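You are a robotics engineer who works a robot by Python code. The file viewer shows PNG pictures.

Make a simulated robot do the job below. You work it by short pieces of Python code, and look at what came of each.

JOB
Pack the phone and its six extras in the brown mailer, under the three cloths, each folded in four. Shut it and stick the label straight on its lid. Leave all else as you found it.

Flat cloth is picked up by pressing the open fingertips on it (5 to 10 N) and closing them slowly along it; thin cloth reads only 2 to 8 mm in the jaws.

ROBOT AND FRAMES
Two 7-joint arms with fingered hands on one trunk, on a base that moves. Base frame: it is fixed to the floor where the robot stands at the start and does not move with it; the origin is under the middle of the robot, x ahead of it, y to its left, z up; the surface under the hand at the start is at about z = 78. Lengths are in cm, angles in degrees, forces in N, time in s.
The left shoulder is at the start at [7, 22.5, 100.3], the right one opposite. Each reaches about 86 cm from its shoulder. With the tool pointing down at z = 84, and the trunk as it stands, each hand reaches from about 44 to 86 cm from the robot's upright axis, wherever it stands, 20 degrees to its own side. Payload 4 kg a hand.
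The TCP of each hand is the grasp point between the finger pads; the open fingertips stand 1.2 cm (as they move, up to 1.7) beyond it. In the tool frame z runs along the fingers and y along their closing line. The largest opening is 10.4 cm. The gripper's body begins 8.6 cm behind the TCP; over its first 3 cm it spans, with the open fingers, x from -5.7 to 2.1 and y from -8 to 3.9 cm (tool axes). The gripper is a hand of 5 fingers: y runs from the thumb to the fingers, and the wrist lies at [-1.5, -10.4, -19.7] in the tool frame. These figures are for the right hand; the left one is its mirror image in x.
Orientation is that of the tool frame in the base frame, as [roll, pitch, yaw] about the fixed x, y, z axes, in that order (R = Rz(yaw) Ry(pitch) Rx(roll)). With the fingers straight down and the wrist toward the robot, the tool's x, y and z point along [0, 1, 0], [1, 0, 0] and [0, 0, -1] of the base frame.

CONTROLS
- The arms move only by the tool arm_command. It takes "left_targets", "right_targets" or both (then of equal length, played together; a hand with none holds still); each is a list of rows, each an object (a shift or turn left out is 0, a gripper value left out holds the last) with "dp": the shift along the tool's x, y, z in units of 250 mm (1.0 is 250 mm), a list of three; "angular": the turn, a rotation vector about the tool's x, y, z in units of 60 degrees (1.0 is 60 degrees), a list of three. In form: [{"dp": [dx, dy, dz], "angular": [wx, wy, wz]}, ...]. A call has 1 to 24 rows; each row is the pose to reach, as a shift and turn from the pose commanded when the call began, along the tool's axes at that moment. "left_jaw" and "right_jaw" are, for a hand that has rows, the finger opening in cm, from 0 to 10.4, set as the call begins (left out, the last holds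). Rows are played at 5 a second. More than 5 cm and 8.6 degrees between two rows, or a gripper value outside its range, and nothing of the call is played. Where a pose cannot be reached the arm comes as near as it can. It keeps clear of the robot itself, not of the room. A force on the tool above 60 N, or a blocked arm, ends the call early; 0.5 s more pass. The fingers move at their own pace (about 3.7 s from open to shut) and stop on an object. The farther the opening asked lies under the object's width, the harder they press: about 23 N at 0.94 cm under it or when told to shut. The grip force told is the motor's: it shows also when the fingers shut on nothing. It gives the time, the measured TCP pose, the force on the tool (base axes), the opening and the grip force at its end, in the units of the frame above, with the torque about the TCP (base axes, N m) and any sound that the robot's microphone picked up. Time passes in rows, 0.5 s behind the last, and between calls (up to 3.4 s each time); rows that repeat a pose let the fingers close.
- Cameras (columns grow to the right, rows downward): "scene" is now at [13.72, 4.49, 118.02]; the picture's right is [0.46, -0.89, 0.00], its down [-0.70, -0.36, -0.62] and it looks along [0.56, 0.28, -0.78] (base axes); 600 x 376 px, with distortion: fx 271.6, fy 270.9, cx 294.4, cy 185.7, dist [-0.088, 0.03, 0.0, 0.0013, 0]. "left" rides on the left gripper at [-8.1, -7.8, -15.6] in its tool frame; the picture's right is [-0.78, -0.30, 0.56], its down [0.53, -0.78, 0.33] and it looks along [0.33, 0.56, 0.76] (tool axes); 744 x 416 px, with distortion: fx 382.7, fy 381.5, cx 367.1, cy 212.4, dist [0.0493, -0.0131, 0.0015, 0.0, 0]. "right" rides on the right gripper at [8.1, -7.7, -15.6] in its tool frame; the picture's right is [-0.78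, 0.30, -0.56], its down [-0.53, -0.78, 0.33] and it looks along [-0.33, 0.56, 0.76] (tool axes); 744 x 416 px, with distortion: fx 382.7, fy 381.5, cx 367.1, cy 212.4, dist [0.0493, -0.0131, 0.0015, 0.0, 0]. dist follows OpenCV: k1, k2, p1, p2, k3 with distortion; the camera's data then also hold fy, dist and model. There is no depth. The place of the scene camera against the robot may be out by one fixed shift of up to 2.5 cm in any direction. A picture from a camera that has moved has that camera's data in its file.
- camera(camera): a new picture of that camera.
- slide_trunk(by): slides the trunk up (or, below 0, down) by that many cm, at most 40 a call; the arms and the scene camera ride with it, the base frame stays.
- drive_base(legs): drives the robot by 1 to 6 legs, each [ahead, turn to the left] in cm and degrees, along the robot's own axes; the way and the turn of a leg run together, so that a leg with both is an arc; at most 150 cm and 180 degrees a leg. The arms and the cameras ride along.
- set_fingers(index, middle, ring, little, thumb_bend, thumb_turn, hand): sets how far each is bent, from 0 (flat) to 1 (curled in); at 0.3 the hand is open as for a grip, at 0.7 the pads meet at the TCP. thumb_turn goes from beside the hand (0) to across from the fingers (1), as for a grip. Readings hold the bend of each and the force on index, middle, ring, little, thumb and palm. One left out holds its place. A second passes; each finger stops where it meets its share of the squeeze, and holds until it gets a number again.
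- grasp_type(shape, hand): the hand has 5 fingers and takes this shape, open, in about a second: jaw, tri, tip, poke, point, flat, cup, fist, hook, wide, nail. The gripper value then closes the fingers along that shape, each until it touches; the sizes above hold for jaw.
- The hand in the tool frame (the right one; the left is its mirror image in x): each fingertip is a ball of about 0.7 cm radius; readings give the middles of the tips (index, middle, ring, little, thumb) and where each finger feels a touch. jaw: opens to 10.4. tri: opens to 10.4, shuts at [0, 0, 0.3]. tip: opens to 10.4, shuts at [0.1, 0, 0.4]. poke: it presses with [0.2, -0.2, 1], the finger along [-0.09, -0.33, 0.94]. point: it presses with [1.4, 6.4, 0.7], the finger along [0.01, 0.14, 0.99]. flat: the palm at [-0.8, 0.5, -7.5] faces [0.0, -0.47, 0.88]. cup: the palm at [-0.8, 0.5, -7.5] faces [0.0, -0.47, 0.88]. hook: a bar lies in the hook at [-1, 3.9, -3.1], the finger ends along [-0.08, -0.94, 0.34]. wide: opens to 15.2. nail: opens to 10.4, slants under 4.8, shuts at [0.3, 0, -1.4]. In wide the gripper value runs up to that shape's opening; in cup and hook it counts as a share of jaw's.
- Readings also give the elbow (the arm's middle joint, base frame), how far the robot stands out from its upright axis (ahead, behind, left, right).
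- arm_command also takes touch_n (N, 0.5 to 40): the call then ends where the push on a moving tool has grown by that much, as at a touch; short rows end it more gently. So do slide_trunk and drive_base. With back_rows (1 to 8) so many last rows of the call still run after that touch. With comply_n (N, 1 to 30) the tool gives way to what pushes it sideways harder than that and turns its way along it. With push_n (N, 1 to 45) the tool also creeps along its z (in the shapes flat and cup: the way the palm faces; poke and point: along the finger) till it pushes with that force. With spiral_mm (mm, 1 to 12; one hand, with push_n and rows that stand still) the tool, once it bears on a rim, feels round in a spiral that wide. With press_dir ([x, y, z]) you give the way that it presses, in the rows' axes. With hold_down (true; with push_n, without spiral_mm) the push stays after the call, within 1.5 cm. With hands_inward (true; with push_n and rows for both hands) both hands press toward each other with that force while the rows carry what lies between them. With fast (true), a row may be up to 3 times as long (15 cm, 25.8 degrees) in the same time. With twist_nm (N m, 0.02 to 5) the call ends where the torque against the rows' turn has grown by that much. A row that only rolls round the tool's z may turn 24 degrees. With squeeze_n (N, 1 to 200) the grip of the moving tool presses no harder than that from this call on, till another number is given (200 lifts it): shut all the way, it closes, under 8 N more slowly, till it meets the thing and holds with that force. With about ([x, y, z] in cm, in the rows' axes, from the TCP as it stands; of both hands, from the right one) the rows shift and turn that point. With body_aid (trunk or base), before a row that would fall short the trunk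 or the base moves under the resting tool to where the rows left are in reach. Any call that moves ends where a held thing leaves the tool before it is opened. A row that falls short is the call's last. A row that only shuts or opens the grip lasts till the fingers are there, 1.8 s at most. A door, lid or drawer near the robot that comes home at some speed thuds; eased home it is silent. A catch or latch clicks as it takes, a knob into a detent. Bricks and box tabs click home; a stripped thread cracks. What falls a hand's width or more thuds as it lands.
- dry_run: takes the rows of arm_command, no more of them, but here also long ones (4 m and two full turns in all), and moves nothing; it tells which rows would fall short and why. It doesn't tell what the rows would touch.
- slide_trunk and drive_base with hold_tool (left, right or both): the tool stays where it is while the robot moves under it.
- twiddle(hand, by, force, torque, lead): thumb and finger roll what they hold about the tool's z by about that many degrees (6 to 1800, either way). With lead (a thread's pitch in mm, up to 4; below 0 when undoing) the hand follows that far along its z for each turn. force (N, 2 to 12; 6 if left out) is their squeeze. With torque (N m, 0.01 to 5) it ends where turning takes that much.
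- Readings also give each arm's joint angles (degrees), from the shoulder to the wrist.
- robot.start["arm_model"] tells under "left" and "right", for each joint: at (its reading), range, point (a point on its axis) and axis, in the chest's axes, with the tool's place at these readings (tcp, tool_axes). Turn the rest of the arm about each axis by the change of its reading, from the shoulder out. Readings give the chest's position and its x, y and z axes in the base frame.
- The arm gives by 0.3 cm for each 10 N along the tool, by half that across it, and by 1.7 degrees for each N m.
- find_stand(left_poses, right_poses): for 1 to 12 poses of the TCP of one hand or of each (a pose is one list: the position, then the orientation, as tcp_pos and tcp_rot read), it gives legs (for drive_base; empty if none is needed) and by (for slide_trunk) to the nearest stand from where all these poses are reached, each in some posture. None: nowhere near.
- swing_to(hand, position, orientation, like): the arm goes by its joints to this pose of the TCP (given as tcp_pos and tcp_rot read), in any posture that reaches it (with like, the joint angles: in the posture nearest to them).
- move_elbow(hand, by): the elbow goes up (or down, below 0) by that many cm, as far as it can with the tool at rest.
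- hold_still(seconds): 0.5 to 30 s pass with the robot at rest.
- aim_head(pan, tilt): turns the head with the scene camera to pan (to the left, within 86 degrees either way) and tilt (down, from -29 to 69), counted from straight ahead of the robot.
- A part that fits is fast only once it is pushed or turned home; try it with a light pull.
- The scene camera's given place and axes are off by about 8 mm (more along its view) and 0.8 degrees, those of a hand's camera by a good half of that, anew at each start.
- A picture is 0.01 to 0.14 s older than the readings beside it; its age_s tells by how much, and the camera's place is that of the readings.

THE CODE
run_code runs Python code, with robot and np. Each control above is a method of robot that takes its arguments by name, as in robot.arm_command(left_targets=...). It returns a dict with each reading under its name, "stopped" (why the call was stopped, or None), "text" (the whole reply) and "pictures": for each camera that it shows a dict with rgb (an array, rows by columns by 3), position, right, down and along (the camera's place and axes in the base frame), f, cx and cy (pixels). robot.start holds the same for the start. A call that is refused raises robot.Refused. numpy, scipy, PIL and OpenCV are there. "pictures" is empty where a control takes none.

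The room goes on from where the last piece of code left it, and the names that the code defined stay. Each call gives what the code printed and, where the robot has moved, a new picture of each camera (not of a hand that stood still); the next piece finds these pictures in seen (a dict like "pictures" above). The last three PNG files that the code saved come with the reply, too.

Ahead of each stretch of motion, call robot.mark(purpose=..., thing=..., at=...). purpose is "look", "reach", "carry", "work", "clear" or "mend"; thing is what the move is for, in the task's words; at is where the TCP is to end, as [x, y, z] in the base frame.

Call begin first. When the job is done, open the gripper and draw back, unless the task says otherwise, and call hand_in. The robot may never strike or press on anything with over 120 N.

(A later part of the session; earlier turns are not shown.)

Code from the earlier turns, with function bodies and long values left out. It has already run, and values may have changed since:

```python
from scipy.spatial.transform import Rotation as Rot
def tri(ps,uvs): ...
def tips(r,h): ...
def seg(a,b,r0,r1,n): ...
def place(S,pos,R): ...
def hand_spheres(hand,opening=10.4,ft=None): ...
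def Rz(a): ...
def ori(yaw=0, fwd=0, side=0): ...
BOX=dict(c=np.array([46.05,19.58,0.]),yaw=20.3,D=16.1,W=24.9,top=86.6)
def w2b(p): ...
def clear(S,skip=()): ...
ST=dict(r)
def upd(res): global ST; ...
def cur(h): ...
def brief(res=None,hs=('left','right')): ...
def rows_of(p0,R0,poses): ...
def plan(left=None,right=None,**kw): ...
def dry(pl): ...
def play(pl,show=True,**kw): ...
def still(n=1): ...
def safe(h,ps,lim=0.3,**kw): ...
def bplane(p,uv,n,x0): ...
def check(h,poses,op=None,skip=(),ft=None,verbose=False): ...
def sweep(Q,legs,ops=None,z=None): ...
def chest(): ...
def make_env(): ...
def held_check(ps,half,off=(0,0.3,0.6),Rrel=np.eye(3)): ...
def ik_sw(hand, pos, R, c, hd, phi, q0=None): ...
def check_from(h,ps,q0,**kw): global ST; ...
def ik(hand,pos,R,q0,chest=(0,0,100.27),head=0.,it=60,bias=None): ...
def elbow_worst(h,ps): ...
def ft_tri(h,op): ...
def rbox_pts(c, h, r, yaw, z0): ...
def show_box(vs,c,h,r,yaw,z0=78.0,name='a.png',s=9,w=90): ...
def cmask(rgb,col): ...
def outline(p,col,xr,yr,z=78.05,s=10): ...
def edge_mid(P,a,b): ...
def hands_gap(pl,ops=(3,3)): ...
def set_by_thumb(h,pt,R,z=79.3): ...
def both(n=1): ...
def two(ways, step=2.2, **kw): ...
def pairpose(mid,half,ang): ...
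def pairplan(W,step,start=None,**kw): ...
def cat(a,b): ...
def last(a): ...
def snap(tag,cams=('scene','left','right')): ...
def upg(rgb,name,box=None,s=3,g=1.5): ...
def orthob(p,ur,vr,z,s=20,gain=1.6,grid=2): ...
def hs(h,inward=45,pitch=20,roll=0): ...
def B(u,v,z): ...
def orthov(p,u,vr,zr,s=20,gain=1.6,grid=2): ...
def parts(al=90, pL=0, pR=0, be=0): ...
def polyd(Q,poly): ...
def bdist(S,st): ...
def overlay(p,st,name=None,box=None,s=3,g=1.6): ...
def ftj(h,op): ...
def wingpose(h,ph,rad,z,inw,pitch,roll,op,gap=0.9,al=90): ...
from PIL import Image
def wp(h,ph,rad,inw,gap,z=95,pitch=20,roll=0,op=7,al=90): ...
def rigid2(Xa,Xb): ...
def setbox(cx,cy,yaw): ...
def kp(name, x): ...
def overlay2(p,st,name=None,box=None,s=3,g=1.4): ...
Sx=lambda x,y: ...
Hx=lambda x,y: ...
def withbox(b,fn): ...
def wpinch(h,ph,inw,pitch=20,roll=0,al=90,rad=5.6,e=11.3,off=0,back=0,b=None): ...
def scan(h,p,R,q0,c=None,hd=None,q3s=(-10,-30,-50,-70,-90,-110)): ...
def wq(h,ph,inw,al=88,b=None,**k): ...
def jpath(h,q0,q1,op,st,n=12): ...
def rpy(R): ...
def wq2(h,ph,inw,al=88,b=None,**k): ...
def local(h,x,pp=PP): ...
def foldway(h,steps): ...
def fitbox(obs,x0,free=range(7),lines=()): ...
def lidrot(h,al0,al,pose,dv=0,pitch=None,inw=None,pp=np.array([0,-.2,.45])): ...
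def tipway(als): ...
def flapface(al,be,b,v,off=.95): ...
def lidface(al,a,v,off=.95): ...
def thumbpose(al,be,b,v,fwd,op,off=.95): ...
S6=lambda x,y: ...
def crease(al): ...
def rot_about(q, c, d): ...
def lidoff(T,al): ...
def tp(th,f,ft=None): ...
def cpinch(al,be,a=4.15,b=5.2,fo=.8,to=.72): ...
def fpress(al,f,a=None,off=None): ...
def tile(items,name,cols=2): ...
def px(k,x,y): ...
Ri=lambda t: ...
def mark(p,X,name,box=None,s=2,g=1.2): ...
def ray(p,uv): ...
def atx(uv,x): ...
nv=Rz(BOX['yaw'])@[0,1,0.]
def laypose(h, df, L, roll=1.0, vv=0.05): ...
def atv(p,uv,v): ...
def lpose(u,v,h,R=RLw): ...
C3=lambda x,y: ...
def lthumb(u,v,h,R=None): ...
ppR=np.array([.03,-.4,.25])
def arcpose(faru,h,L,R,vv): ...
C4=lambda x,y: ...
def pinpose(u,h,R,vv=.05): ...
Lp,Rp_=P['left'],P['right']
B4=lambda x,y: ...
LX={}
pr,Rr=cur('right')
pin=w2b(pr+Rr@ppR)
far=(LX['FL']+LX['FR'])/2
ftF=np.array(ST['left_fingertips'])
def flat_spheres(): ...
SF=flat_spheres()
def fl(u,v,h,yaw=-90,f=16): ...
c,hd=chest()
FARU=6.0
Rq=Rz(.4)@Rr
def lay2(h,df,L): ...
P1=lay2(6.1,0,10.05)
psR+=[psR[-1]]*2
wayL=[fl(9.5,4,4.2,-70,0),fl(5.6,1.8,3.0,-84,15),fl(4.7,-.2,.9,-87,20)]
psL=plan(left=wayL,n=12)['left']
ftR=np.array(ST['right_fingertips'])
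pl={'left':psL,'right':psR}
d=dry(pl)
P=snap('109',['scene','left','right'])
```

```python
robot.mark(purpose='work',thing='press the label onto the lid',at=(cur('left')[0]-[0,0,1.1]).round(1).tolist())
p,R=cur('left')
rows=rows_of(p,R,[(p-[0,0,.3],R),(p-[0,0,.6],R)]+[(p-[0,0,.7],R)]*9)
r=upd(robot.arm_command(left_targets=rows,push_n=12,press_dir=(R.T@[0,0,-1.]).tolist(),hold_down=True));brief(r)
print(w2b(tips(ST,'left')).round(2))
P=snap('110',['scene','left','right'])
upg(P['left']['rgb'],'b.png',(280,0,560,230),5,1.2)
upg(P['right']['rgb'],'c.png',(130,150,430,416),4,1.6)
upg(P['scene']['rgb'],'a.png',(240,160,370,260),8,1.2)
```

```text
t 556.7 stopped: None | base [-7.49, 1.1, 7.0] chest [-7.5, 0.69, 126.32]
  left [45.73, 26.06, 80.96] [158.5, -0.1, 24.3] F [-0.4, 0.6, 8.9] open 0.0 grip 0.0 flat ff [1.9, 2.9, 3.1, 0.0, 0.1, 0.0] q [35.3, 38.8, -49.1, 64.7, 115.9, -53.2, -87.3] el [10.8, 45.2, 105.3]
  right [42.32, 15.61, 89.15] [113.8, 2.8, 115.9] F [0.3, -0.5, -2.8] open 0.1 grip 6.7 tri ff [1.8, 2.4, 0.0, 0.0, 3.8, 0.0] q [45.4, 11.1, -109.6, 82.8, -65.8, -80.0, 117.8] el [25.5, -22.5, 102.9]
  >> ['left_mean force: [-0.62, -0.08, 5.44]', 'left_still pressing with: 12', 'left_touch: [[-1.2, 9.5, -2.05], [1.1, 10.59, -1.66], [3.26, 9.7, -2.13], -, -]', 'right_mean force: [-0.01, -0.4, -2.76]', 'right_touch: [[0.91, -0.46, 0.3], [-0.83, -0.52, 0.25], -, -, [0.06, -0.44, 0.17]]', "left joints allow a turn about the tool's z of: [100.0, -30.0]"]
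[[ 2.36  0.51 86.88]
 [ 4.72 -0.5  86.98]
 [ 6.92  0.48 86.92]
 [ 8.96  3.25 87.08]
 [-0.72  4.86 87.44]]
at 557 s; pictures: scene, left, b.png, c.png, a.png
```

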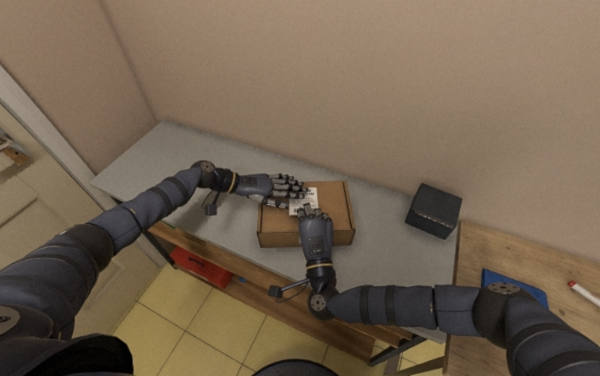

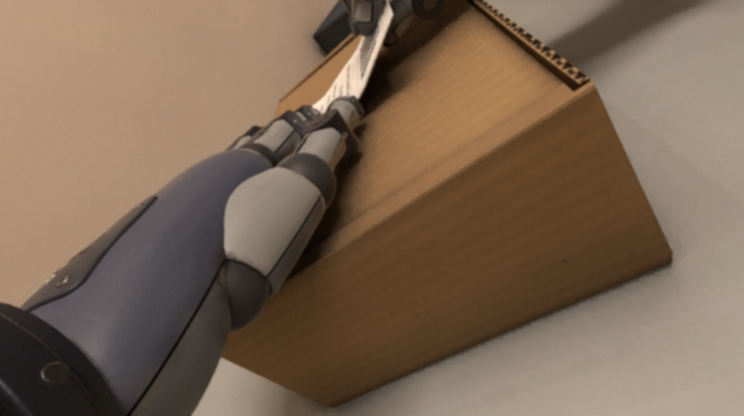

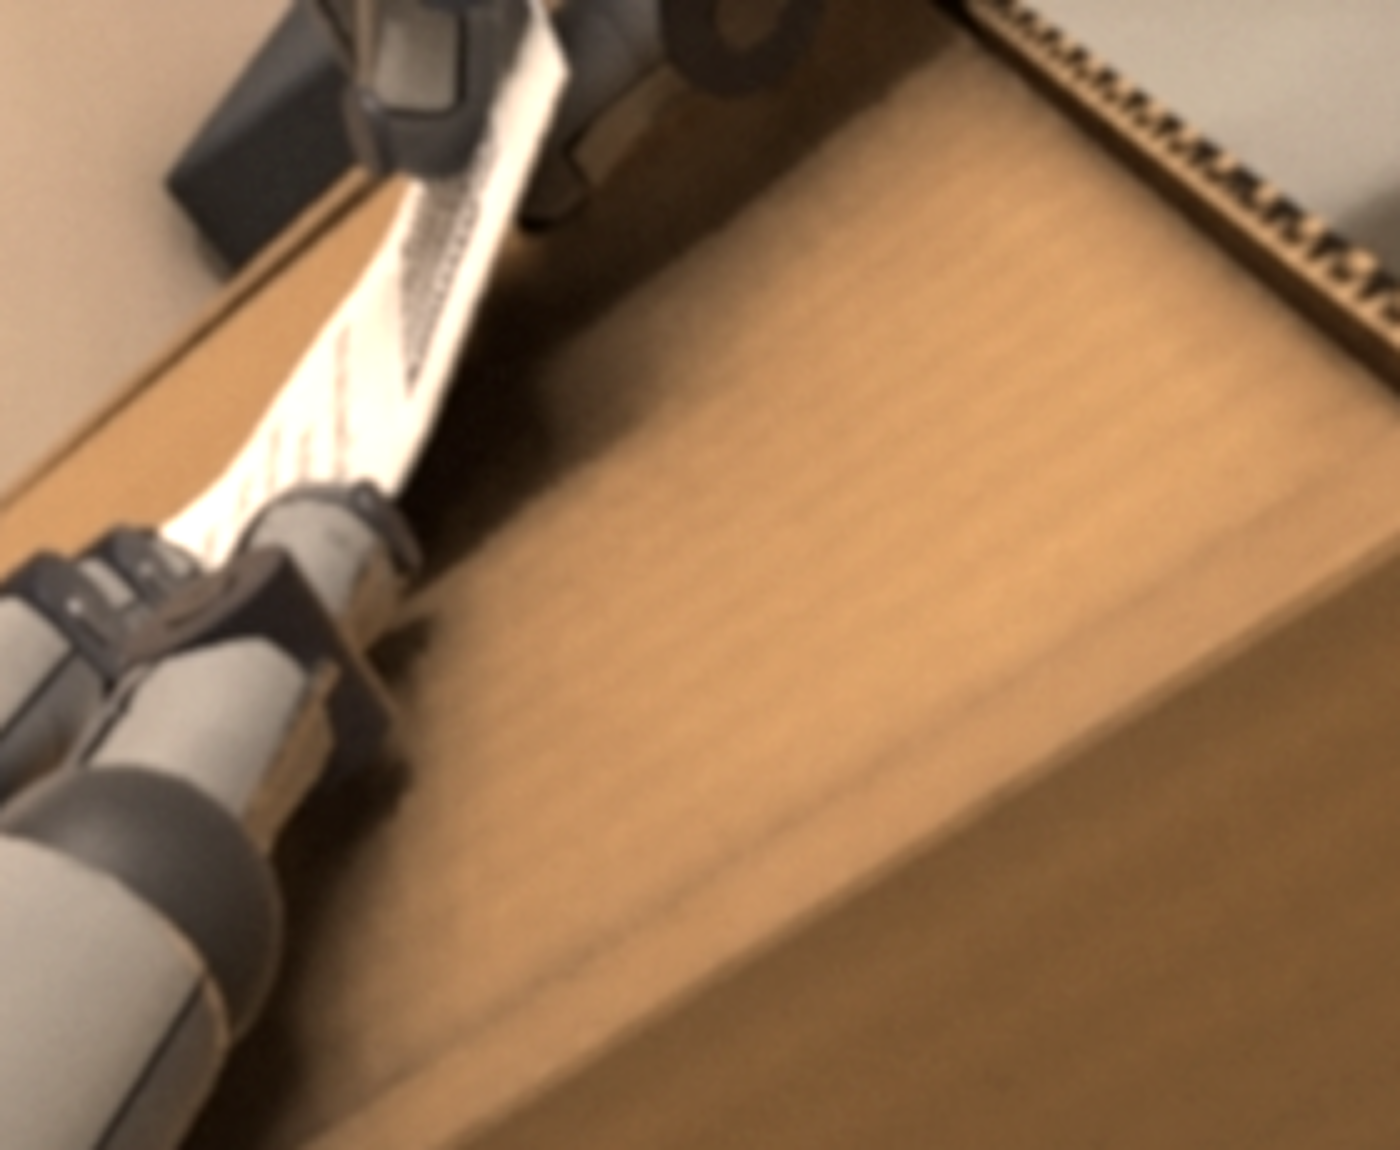

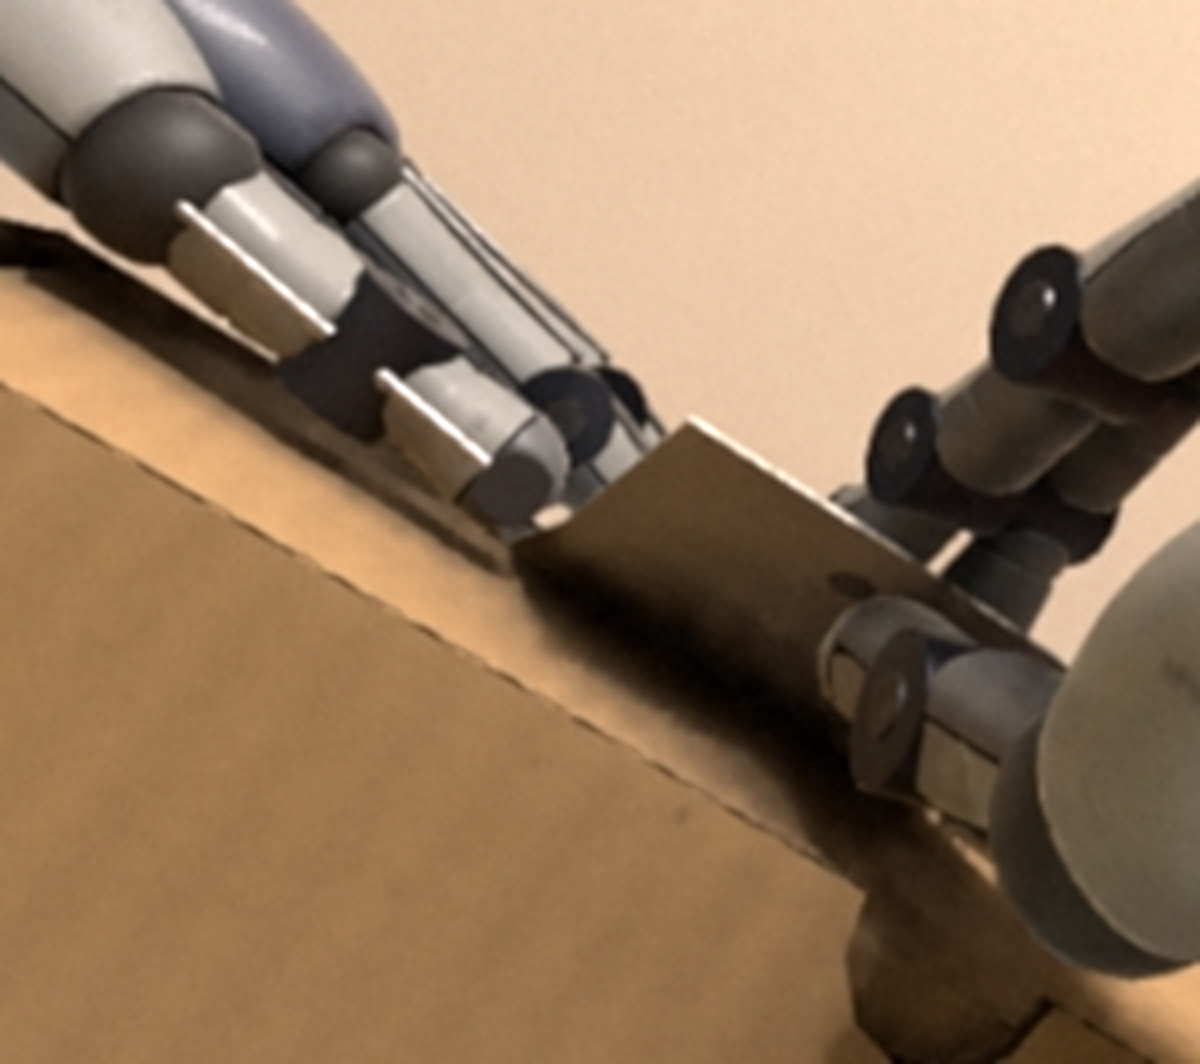

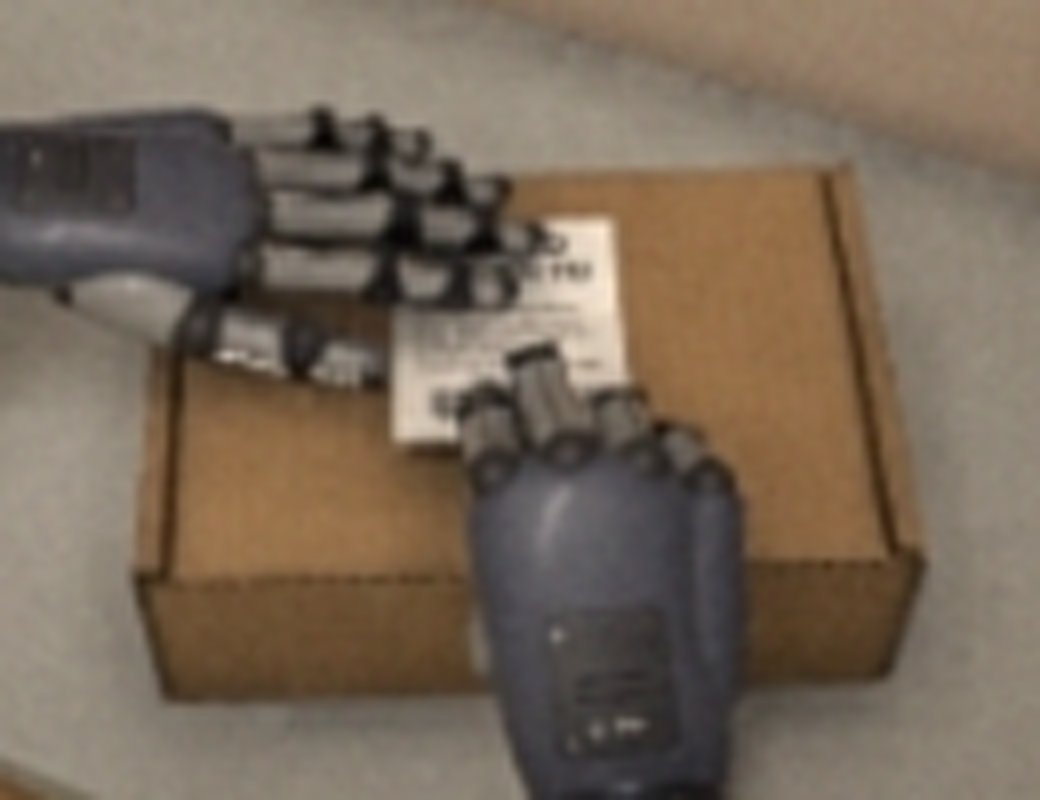

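```python
robot.mark(purpose='clear',thing='the label',at=B(-9.5,0,89).round(1).tolist())
r=upd(robot.set_fingers(hand='right',index=.57,middle=.57));brief(r)
print(w2b(tips(ST,'right')).round(2),w2b(tips(ST,'left')).round(2))
P=snap('111',['scene','left','right'])
upg(P['left']['rgb'],'b.png',(280,0,560,230),4,1.2)
upg(P['right']['rgb'],'c.png',(130,150,430,416),4,1.6)
```

```text
t 558.7 stopped: None | base [-7.48, 1.1, 7.0] chest [-7.54, 0.66, 126.31]
  left [45.76, 25.97, 81.05] [158.0, -0.2, 24.4] F [0.6, -1.0, 11.4] open 9.6 grip 0.1 flat ff [2.1, 6.0, 2.8, 0.0, 0.1, 0.0] q [35.0, 38.6, -48.8, 64.6, 116.3, -53.3, -87.9] el [10.8, 45.1, 105.2]
  right [42.37, 15.63, 89.13] [113.8, 2.8, 116.0] F [-0.6, 1.2, -2.9] open 1.18 grip 0.4 fingers ff [0.1, 0.0, 0.0, 0.0, 1.1, 0.0] q [45.4, 11.0, -109.6, 82.6, -65.8, -79.9, 117.9] el [25.5, -22.5, 102.9]
  >> ['left_mean force: [0.39, -0.8, 10.71]', 'left_still pressing with: 12', 'left_touch: [[-1.14, 9.4, -1.87], [1.04, 10.48, -1.61], [3.3, 9.62, -1.88], -, -]', 'right_mean force: [-0.15, -0.18, -2.78]', 'right_touch: [-, -, -, -, [0.11, -0.38, 0.32]]']
[[ -2.83   1.29  90.21]
 [ -2.61  -0.17  90.29]
 [ -9.72  -2.69  91.49]
 [-10.17  -3.87  91.63]
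 [ -4.03   0.18  88.04]] [[ 2.3   0.49 86.82]
 [ 4.68 -0.56 86.93]
 [ 6.91  0.43 86.93]
 [ 8.95  3.22 87.23]
 [-0.73  4.81 87.56]]
at 559 s; pictures: scene, right, left, b.png, c.png
```

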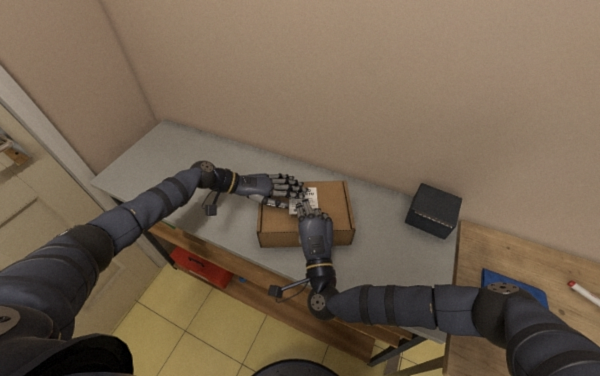

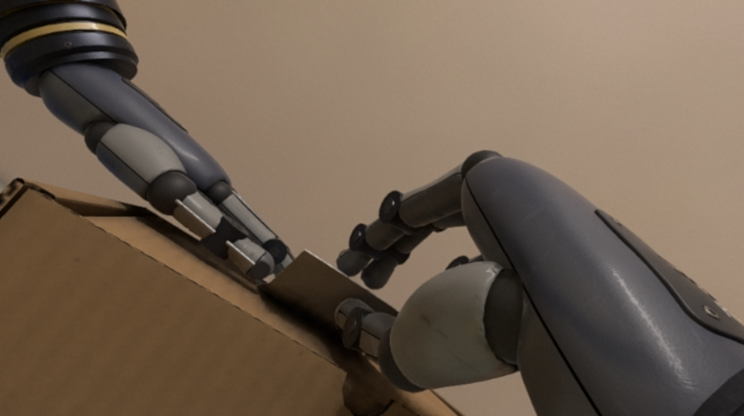

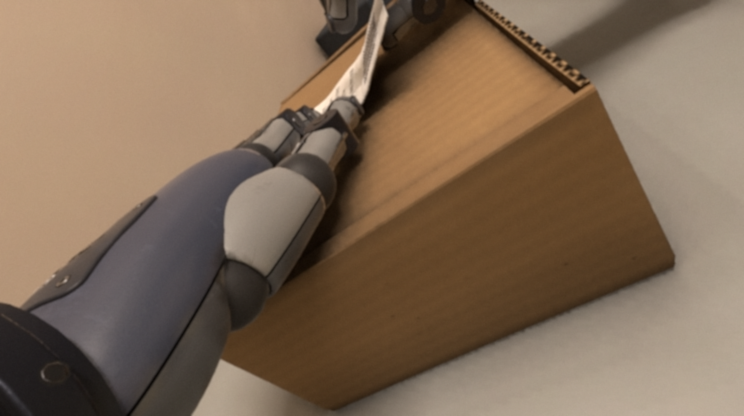

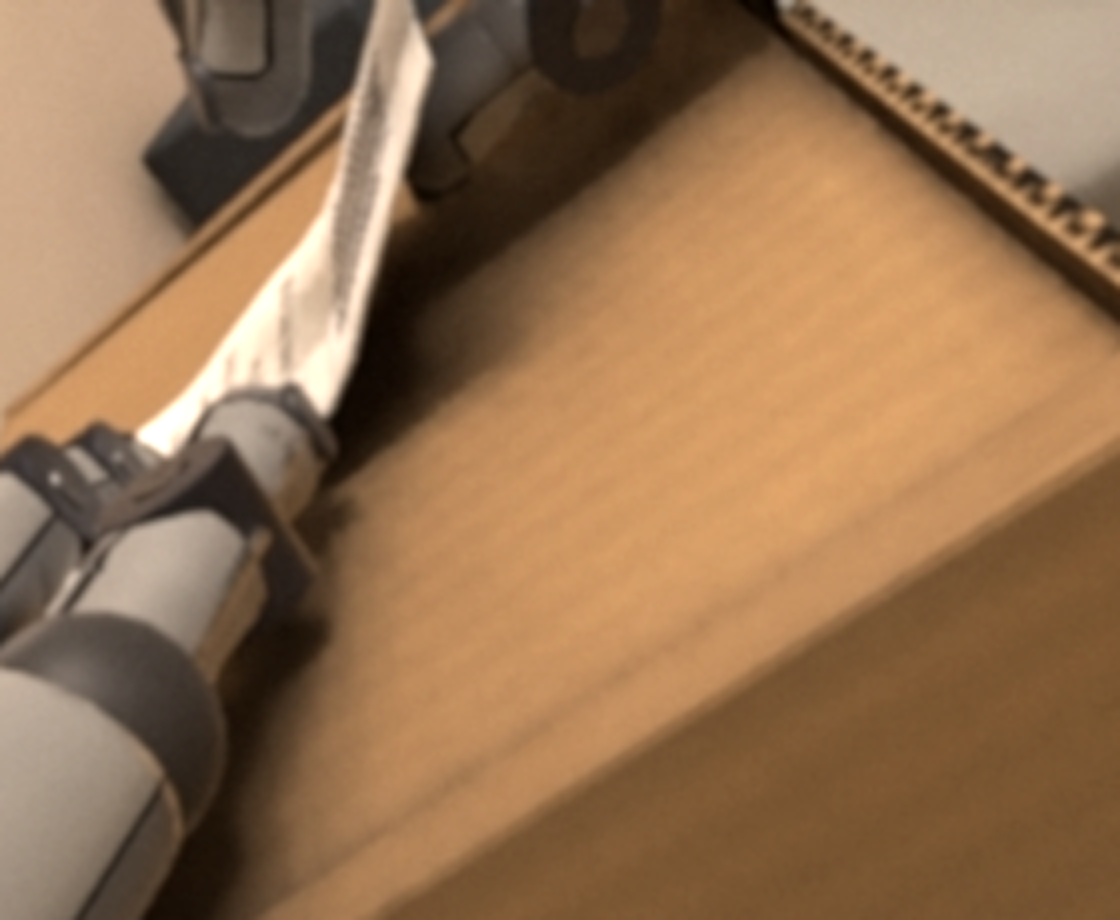

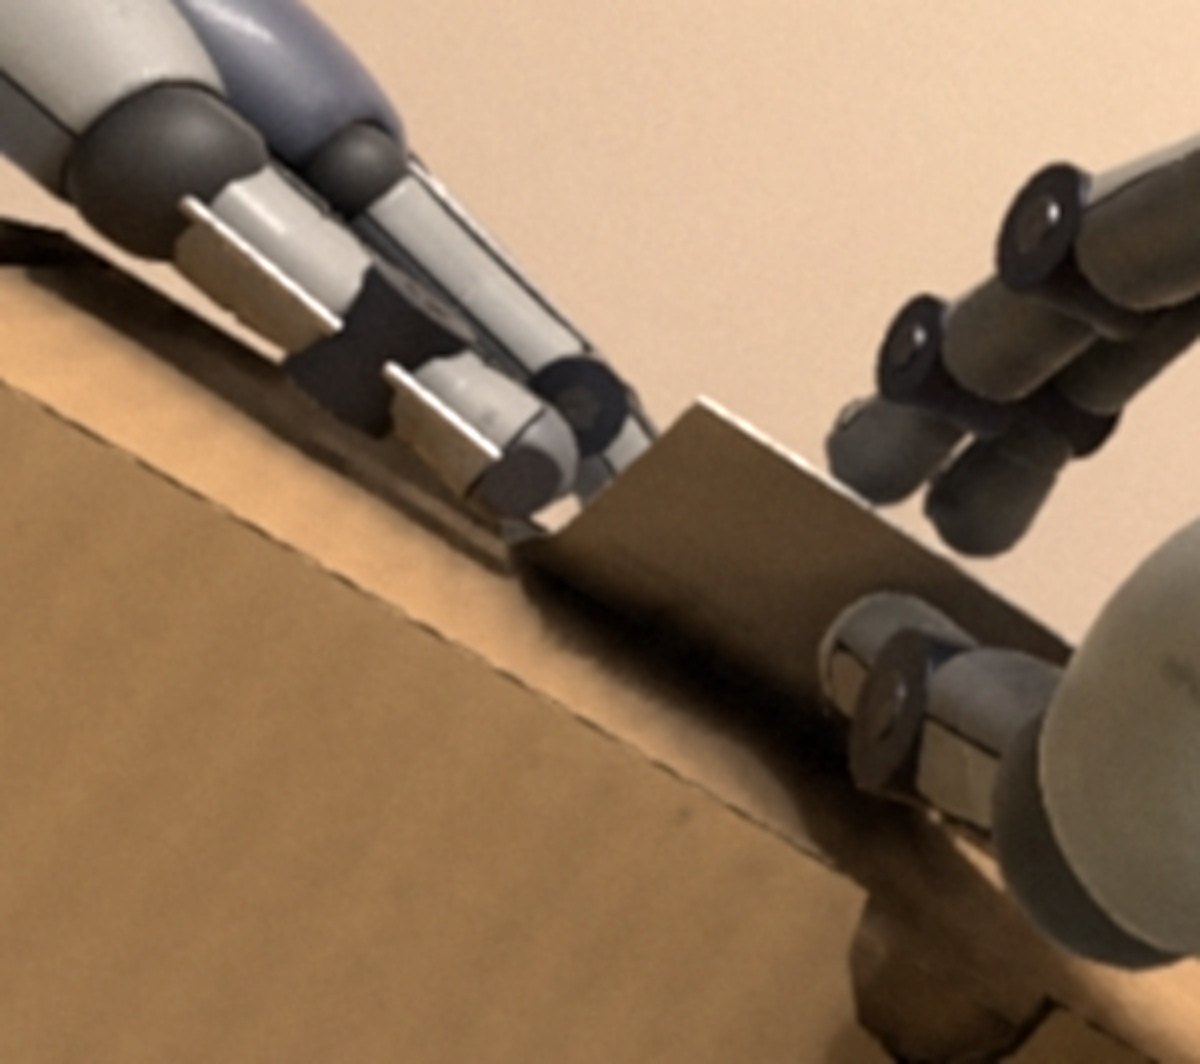

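```python
p0,R0=cur('right');eu=Rz(BOX['yaw'])@[1,0,0.]
ps=[(p0-eu*d+[0,0,-.1*d],R0) for d in (.15,.35,.55,.75,.9,1.0)]
play({'right':ps});brief(None,('left',))
P=snap('112',['scene','left','right'])
upg(P['left']['rgb'],'b.png',(280,0,560,230),4,1.2)
upg(P['right']['rgb'],'c.png',(130,150,430,416),4,1.6)
upg(P['scene']['rgb'],'a.png',(240,160,370,260),8,1.2)
```

```text
t 560.6 stopped: None | base [-7.49, 1.1, 7.0] chest [-7.57, 0.63, 126.32]
  right [41.38, 15.22, 89.11] [113.8, 2.8, 115.9] F [-0.3, 1.0, -3.1] open 1.85 grip 0.0 fingers ff [0.1, 0.1, 0.1, 0.0, 0.1, 0.1] q [44.7, 11.7, -109.9, 84.2, -66.5, -80.8, 117.0] el [25.2, -22.9, 102.6]
  >> ['left_still pressing with: 12', 'left_touch: [[-1.16, 9.37, -1.94], [1.03, 10.5, -1.55], [3.19, 9.64, -1.92], -, -]', "right joints allow a turn about the tool's z of: [90.0, -170.0]"]
t 560.6 stopped: None | base [-7.49, 1.1, 7.0] chest [-7.57, 0.63, 126.32]
  left [45.73, 25.96, 81.05] [158.0, -0.3, 24.3] F [0.5, -1.2, 11.0] open 0.0 grip 0.1 flat ff [1.4, 6.4, 3.3, 0.0, 0.0, 0.0] q [35.0, 38.7, -48.7, 64.6, 116.3, -53.3, -88.0] el [10.8, 45.1, 105.2]
  >> ['left_still pressing with: 12', 'left_touch: [[-1.16, 9.37, -1.94], [1.03, 10.5, -1.55], [3.19, 9.64, -1.92], -, -]', "right joints allow a turn about the tool's z of: [90.0, -170.0]"]
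at 561 s; pictures: scene, right, left, b.png, c.png, a.png
```

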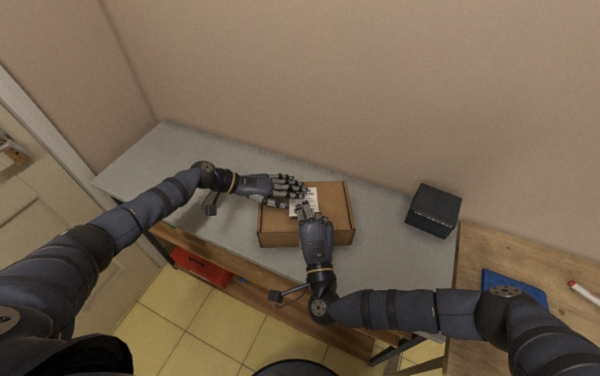

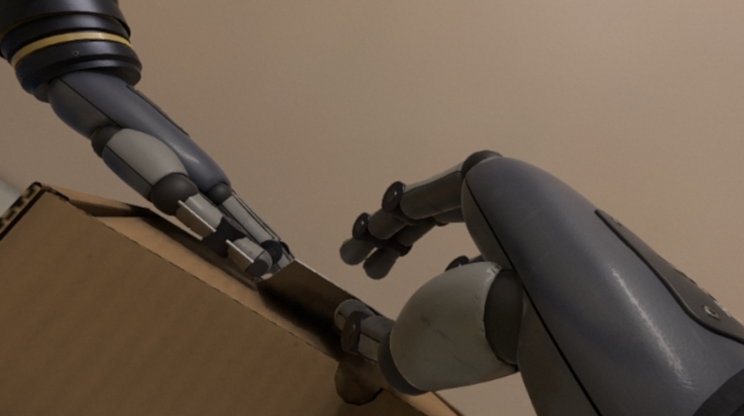

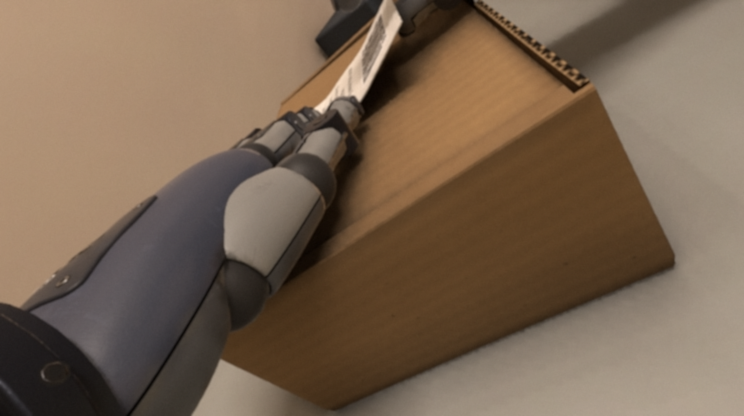

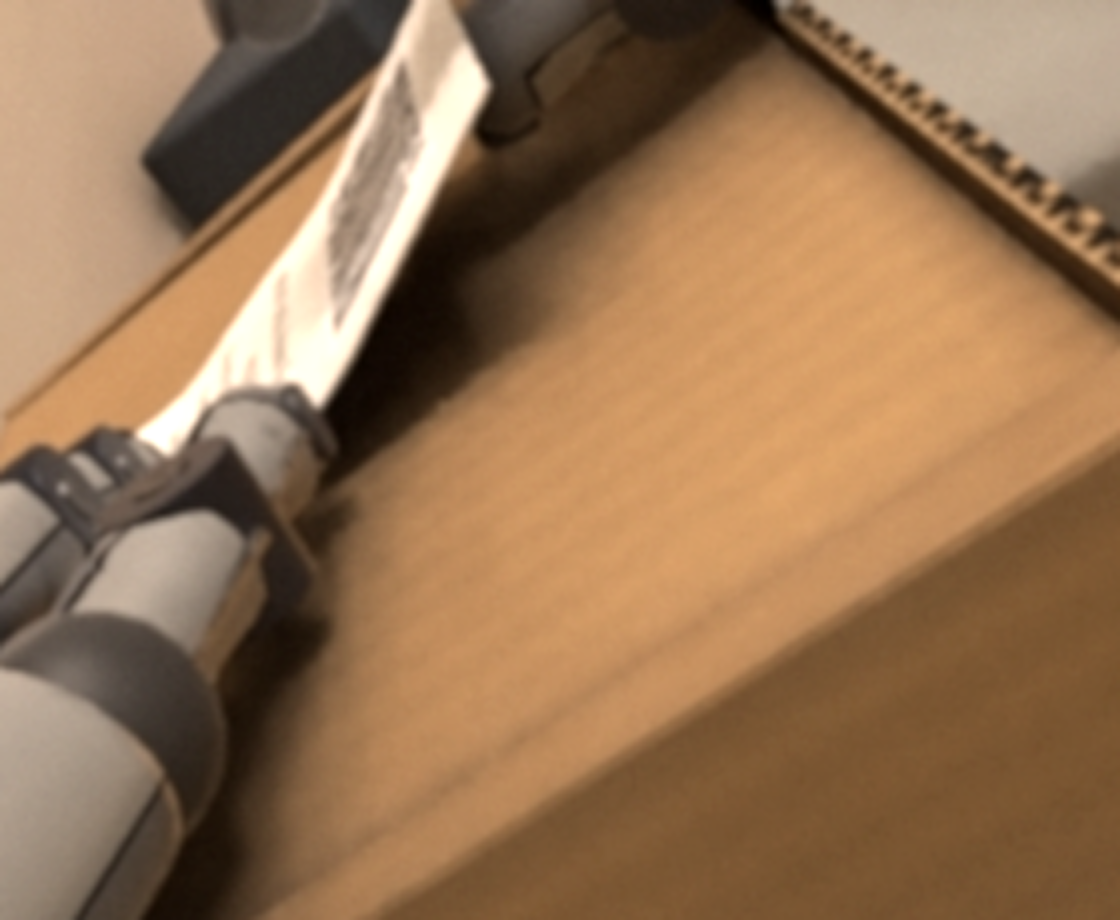

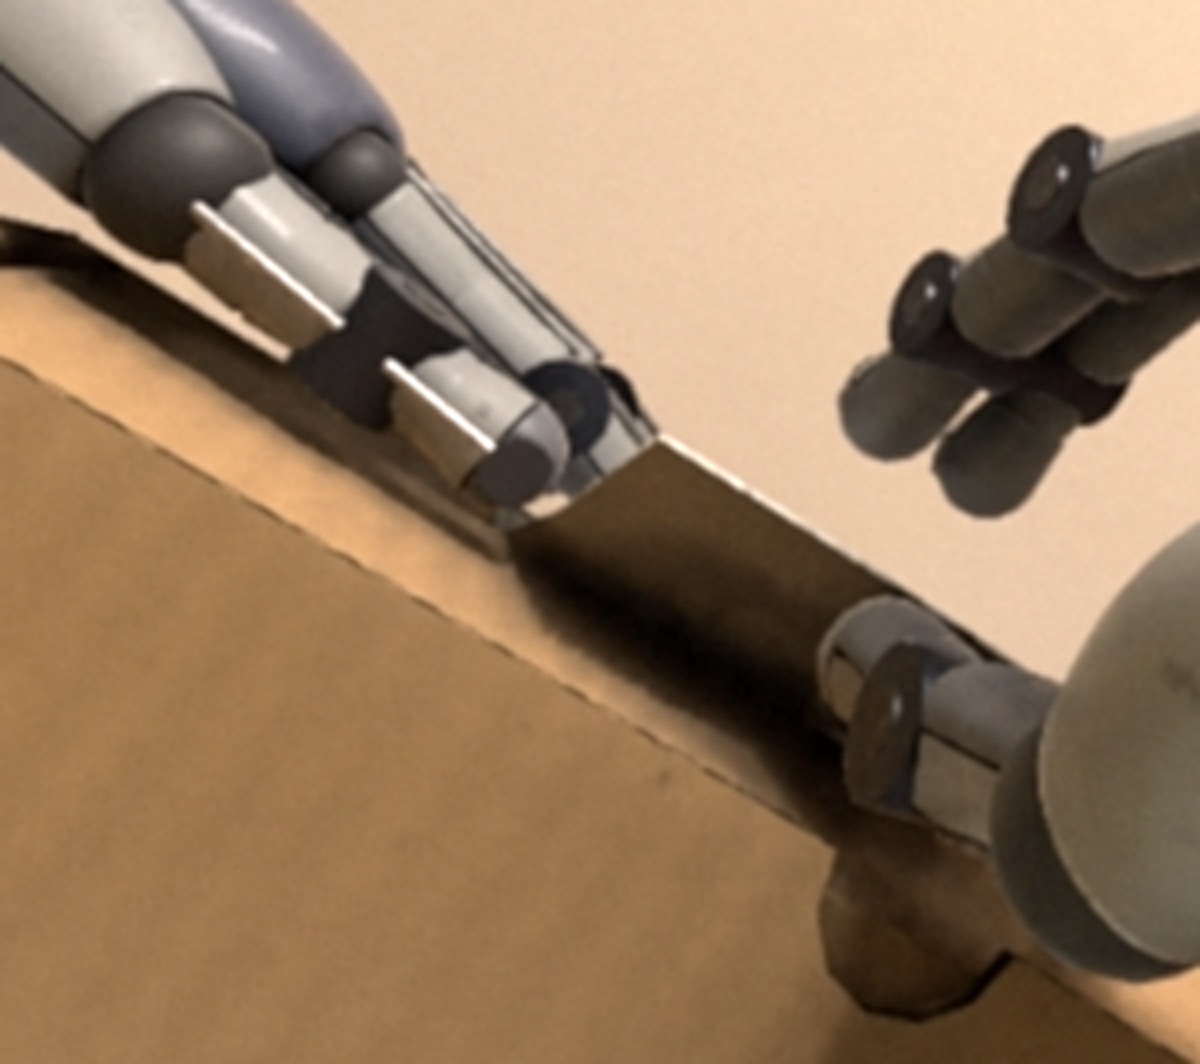

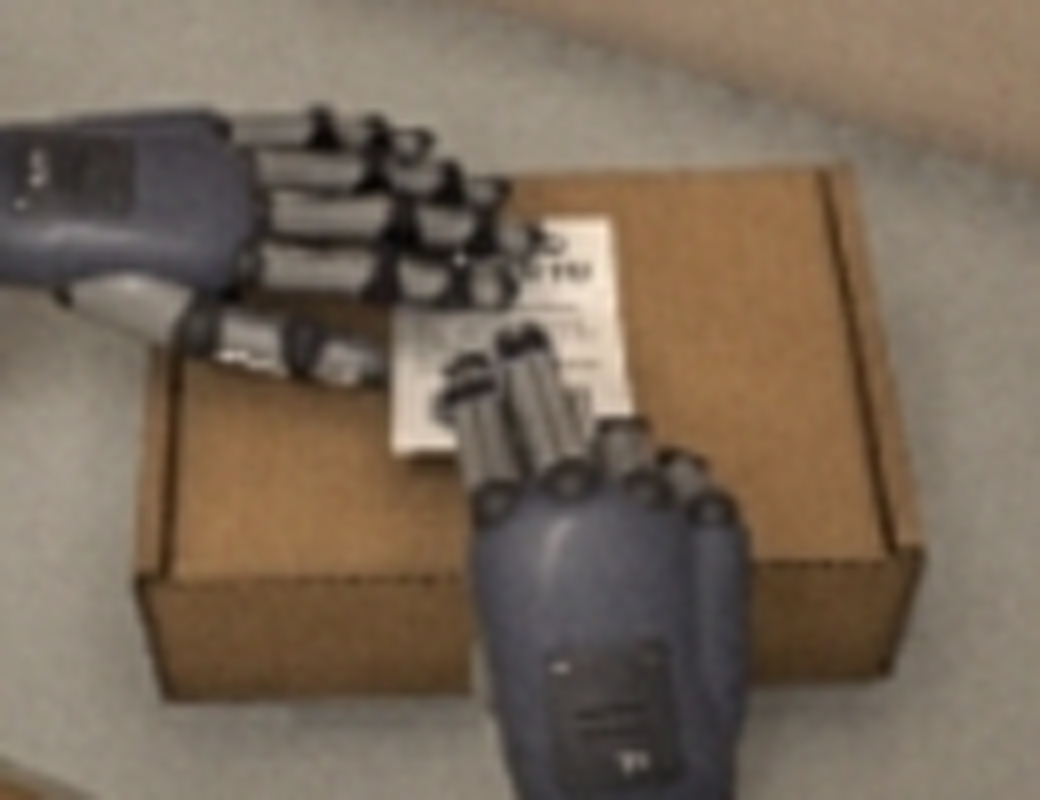

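```python
p0,R0=cur('right')
ps=[(p0-eu*d+[0,0,z],R0) for d,z in ((.3,0),(.7,0),(1.3,.05),(2.2,.2),(3.6,.6),(5.2,1.2),(6.6,1.8),(7.2,2.1))]
play({'right':ps});brief(None,('left',))
P=snap('113',['scene','left','right'])
upg(P['left']['rgb'],'b.png',(280,0,560,230),4,1.2)
upg(P['right']['rgb'],'c.png',(100,130,430,416),4,1.6)
upg(P['scene']['rgb'],'a.png',(240,160,370,260),8,1.2)
```

```text
t 562.6 stopped: None | base [-7.48, 1.1, 7.0] chest [-7.56, 0.65, 126.3]
  right [34.65, 12.55, 91.23] [113.8, 2.8, 116.0] F [0.1, 0.6, -2.3] open 2.21 grip 0.1 fingers ff [0.0, 0.1, 0.0, 0.1, 0.0, 0.0] q [41.8, 16.6, -112.6, 98.6, -70.1, -87.9, 108.2] el [23.9, -25.9, 101.8]
  >> ['left_still pressing with: 12', 'left_touch: [[-1.22, 9.42, -1.87], [1.04, 10.46, -1.65], [3.3, 9.47, -1.91], -, -]', "right joints allow a turn about the tool's z of: [120.0, -150.0]"]
t 562.6 stopped: None | base [-7.48, 1.1, 7.0] chest [-7.56, 0.65, 126.3]
  left [45.75, 25.96, 81.02] [157.8, -0.3, 24.3] F [0.4, -1.0, 11.5] open 9.6 grip 0.1 flat ff [1.4, 7.2, 2.8, 0.0, 0.1, 0.0] q [34.9, 38.6, -48.6, 64.4, 116.5, -53.4, -88.2] el [10.8, 45.1, 105.2]
  >> ['left_still pressing with: 12', 'left_touch: [[-1.22, 9.42, -1.87], [1.04, 10.46, -1.65], [3.3, 9.47, -1.91], -, -]', "right joints allow a turn about the tool's z of: [120.0, -150.0]"]
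at 563 s; pictures: scene, right, left, b.png, c.png, a.png
```

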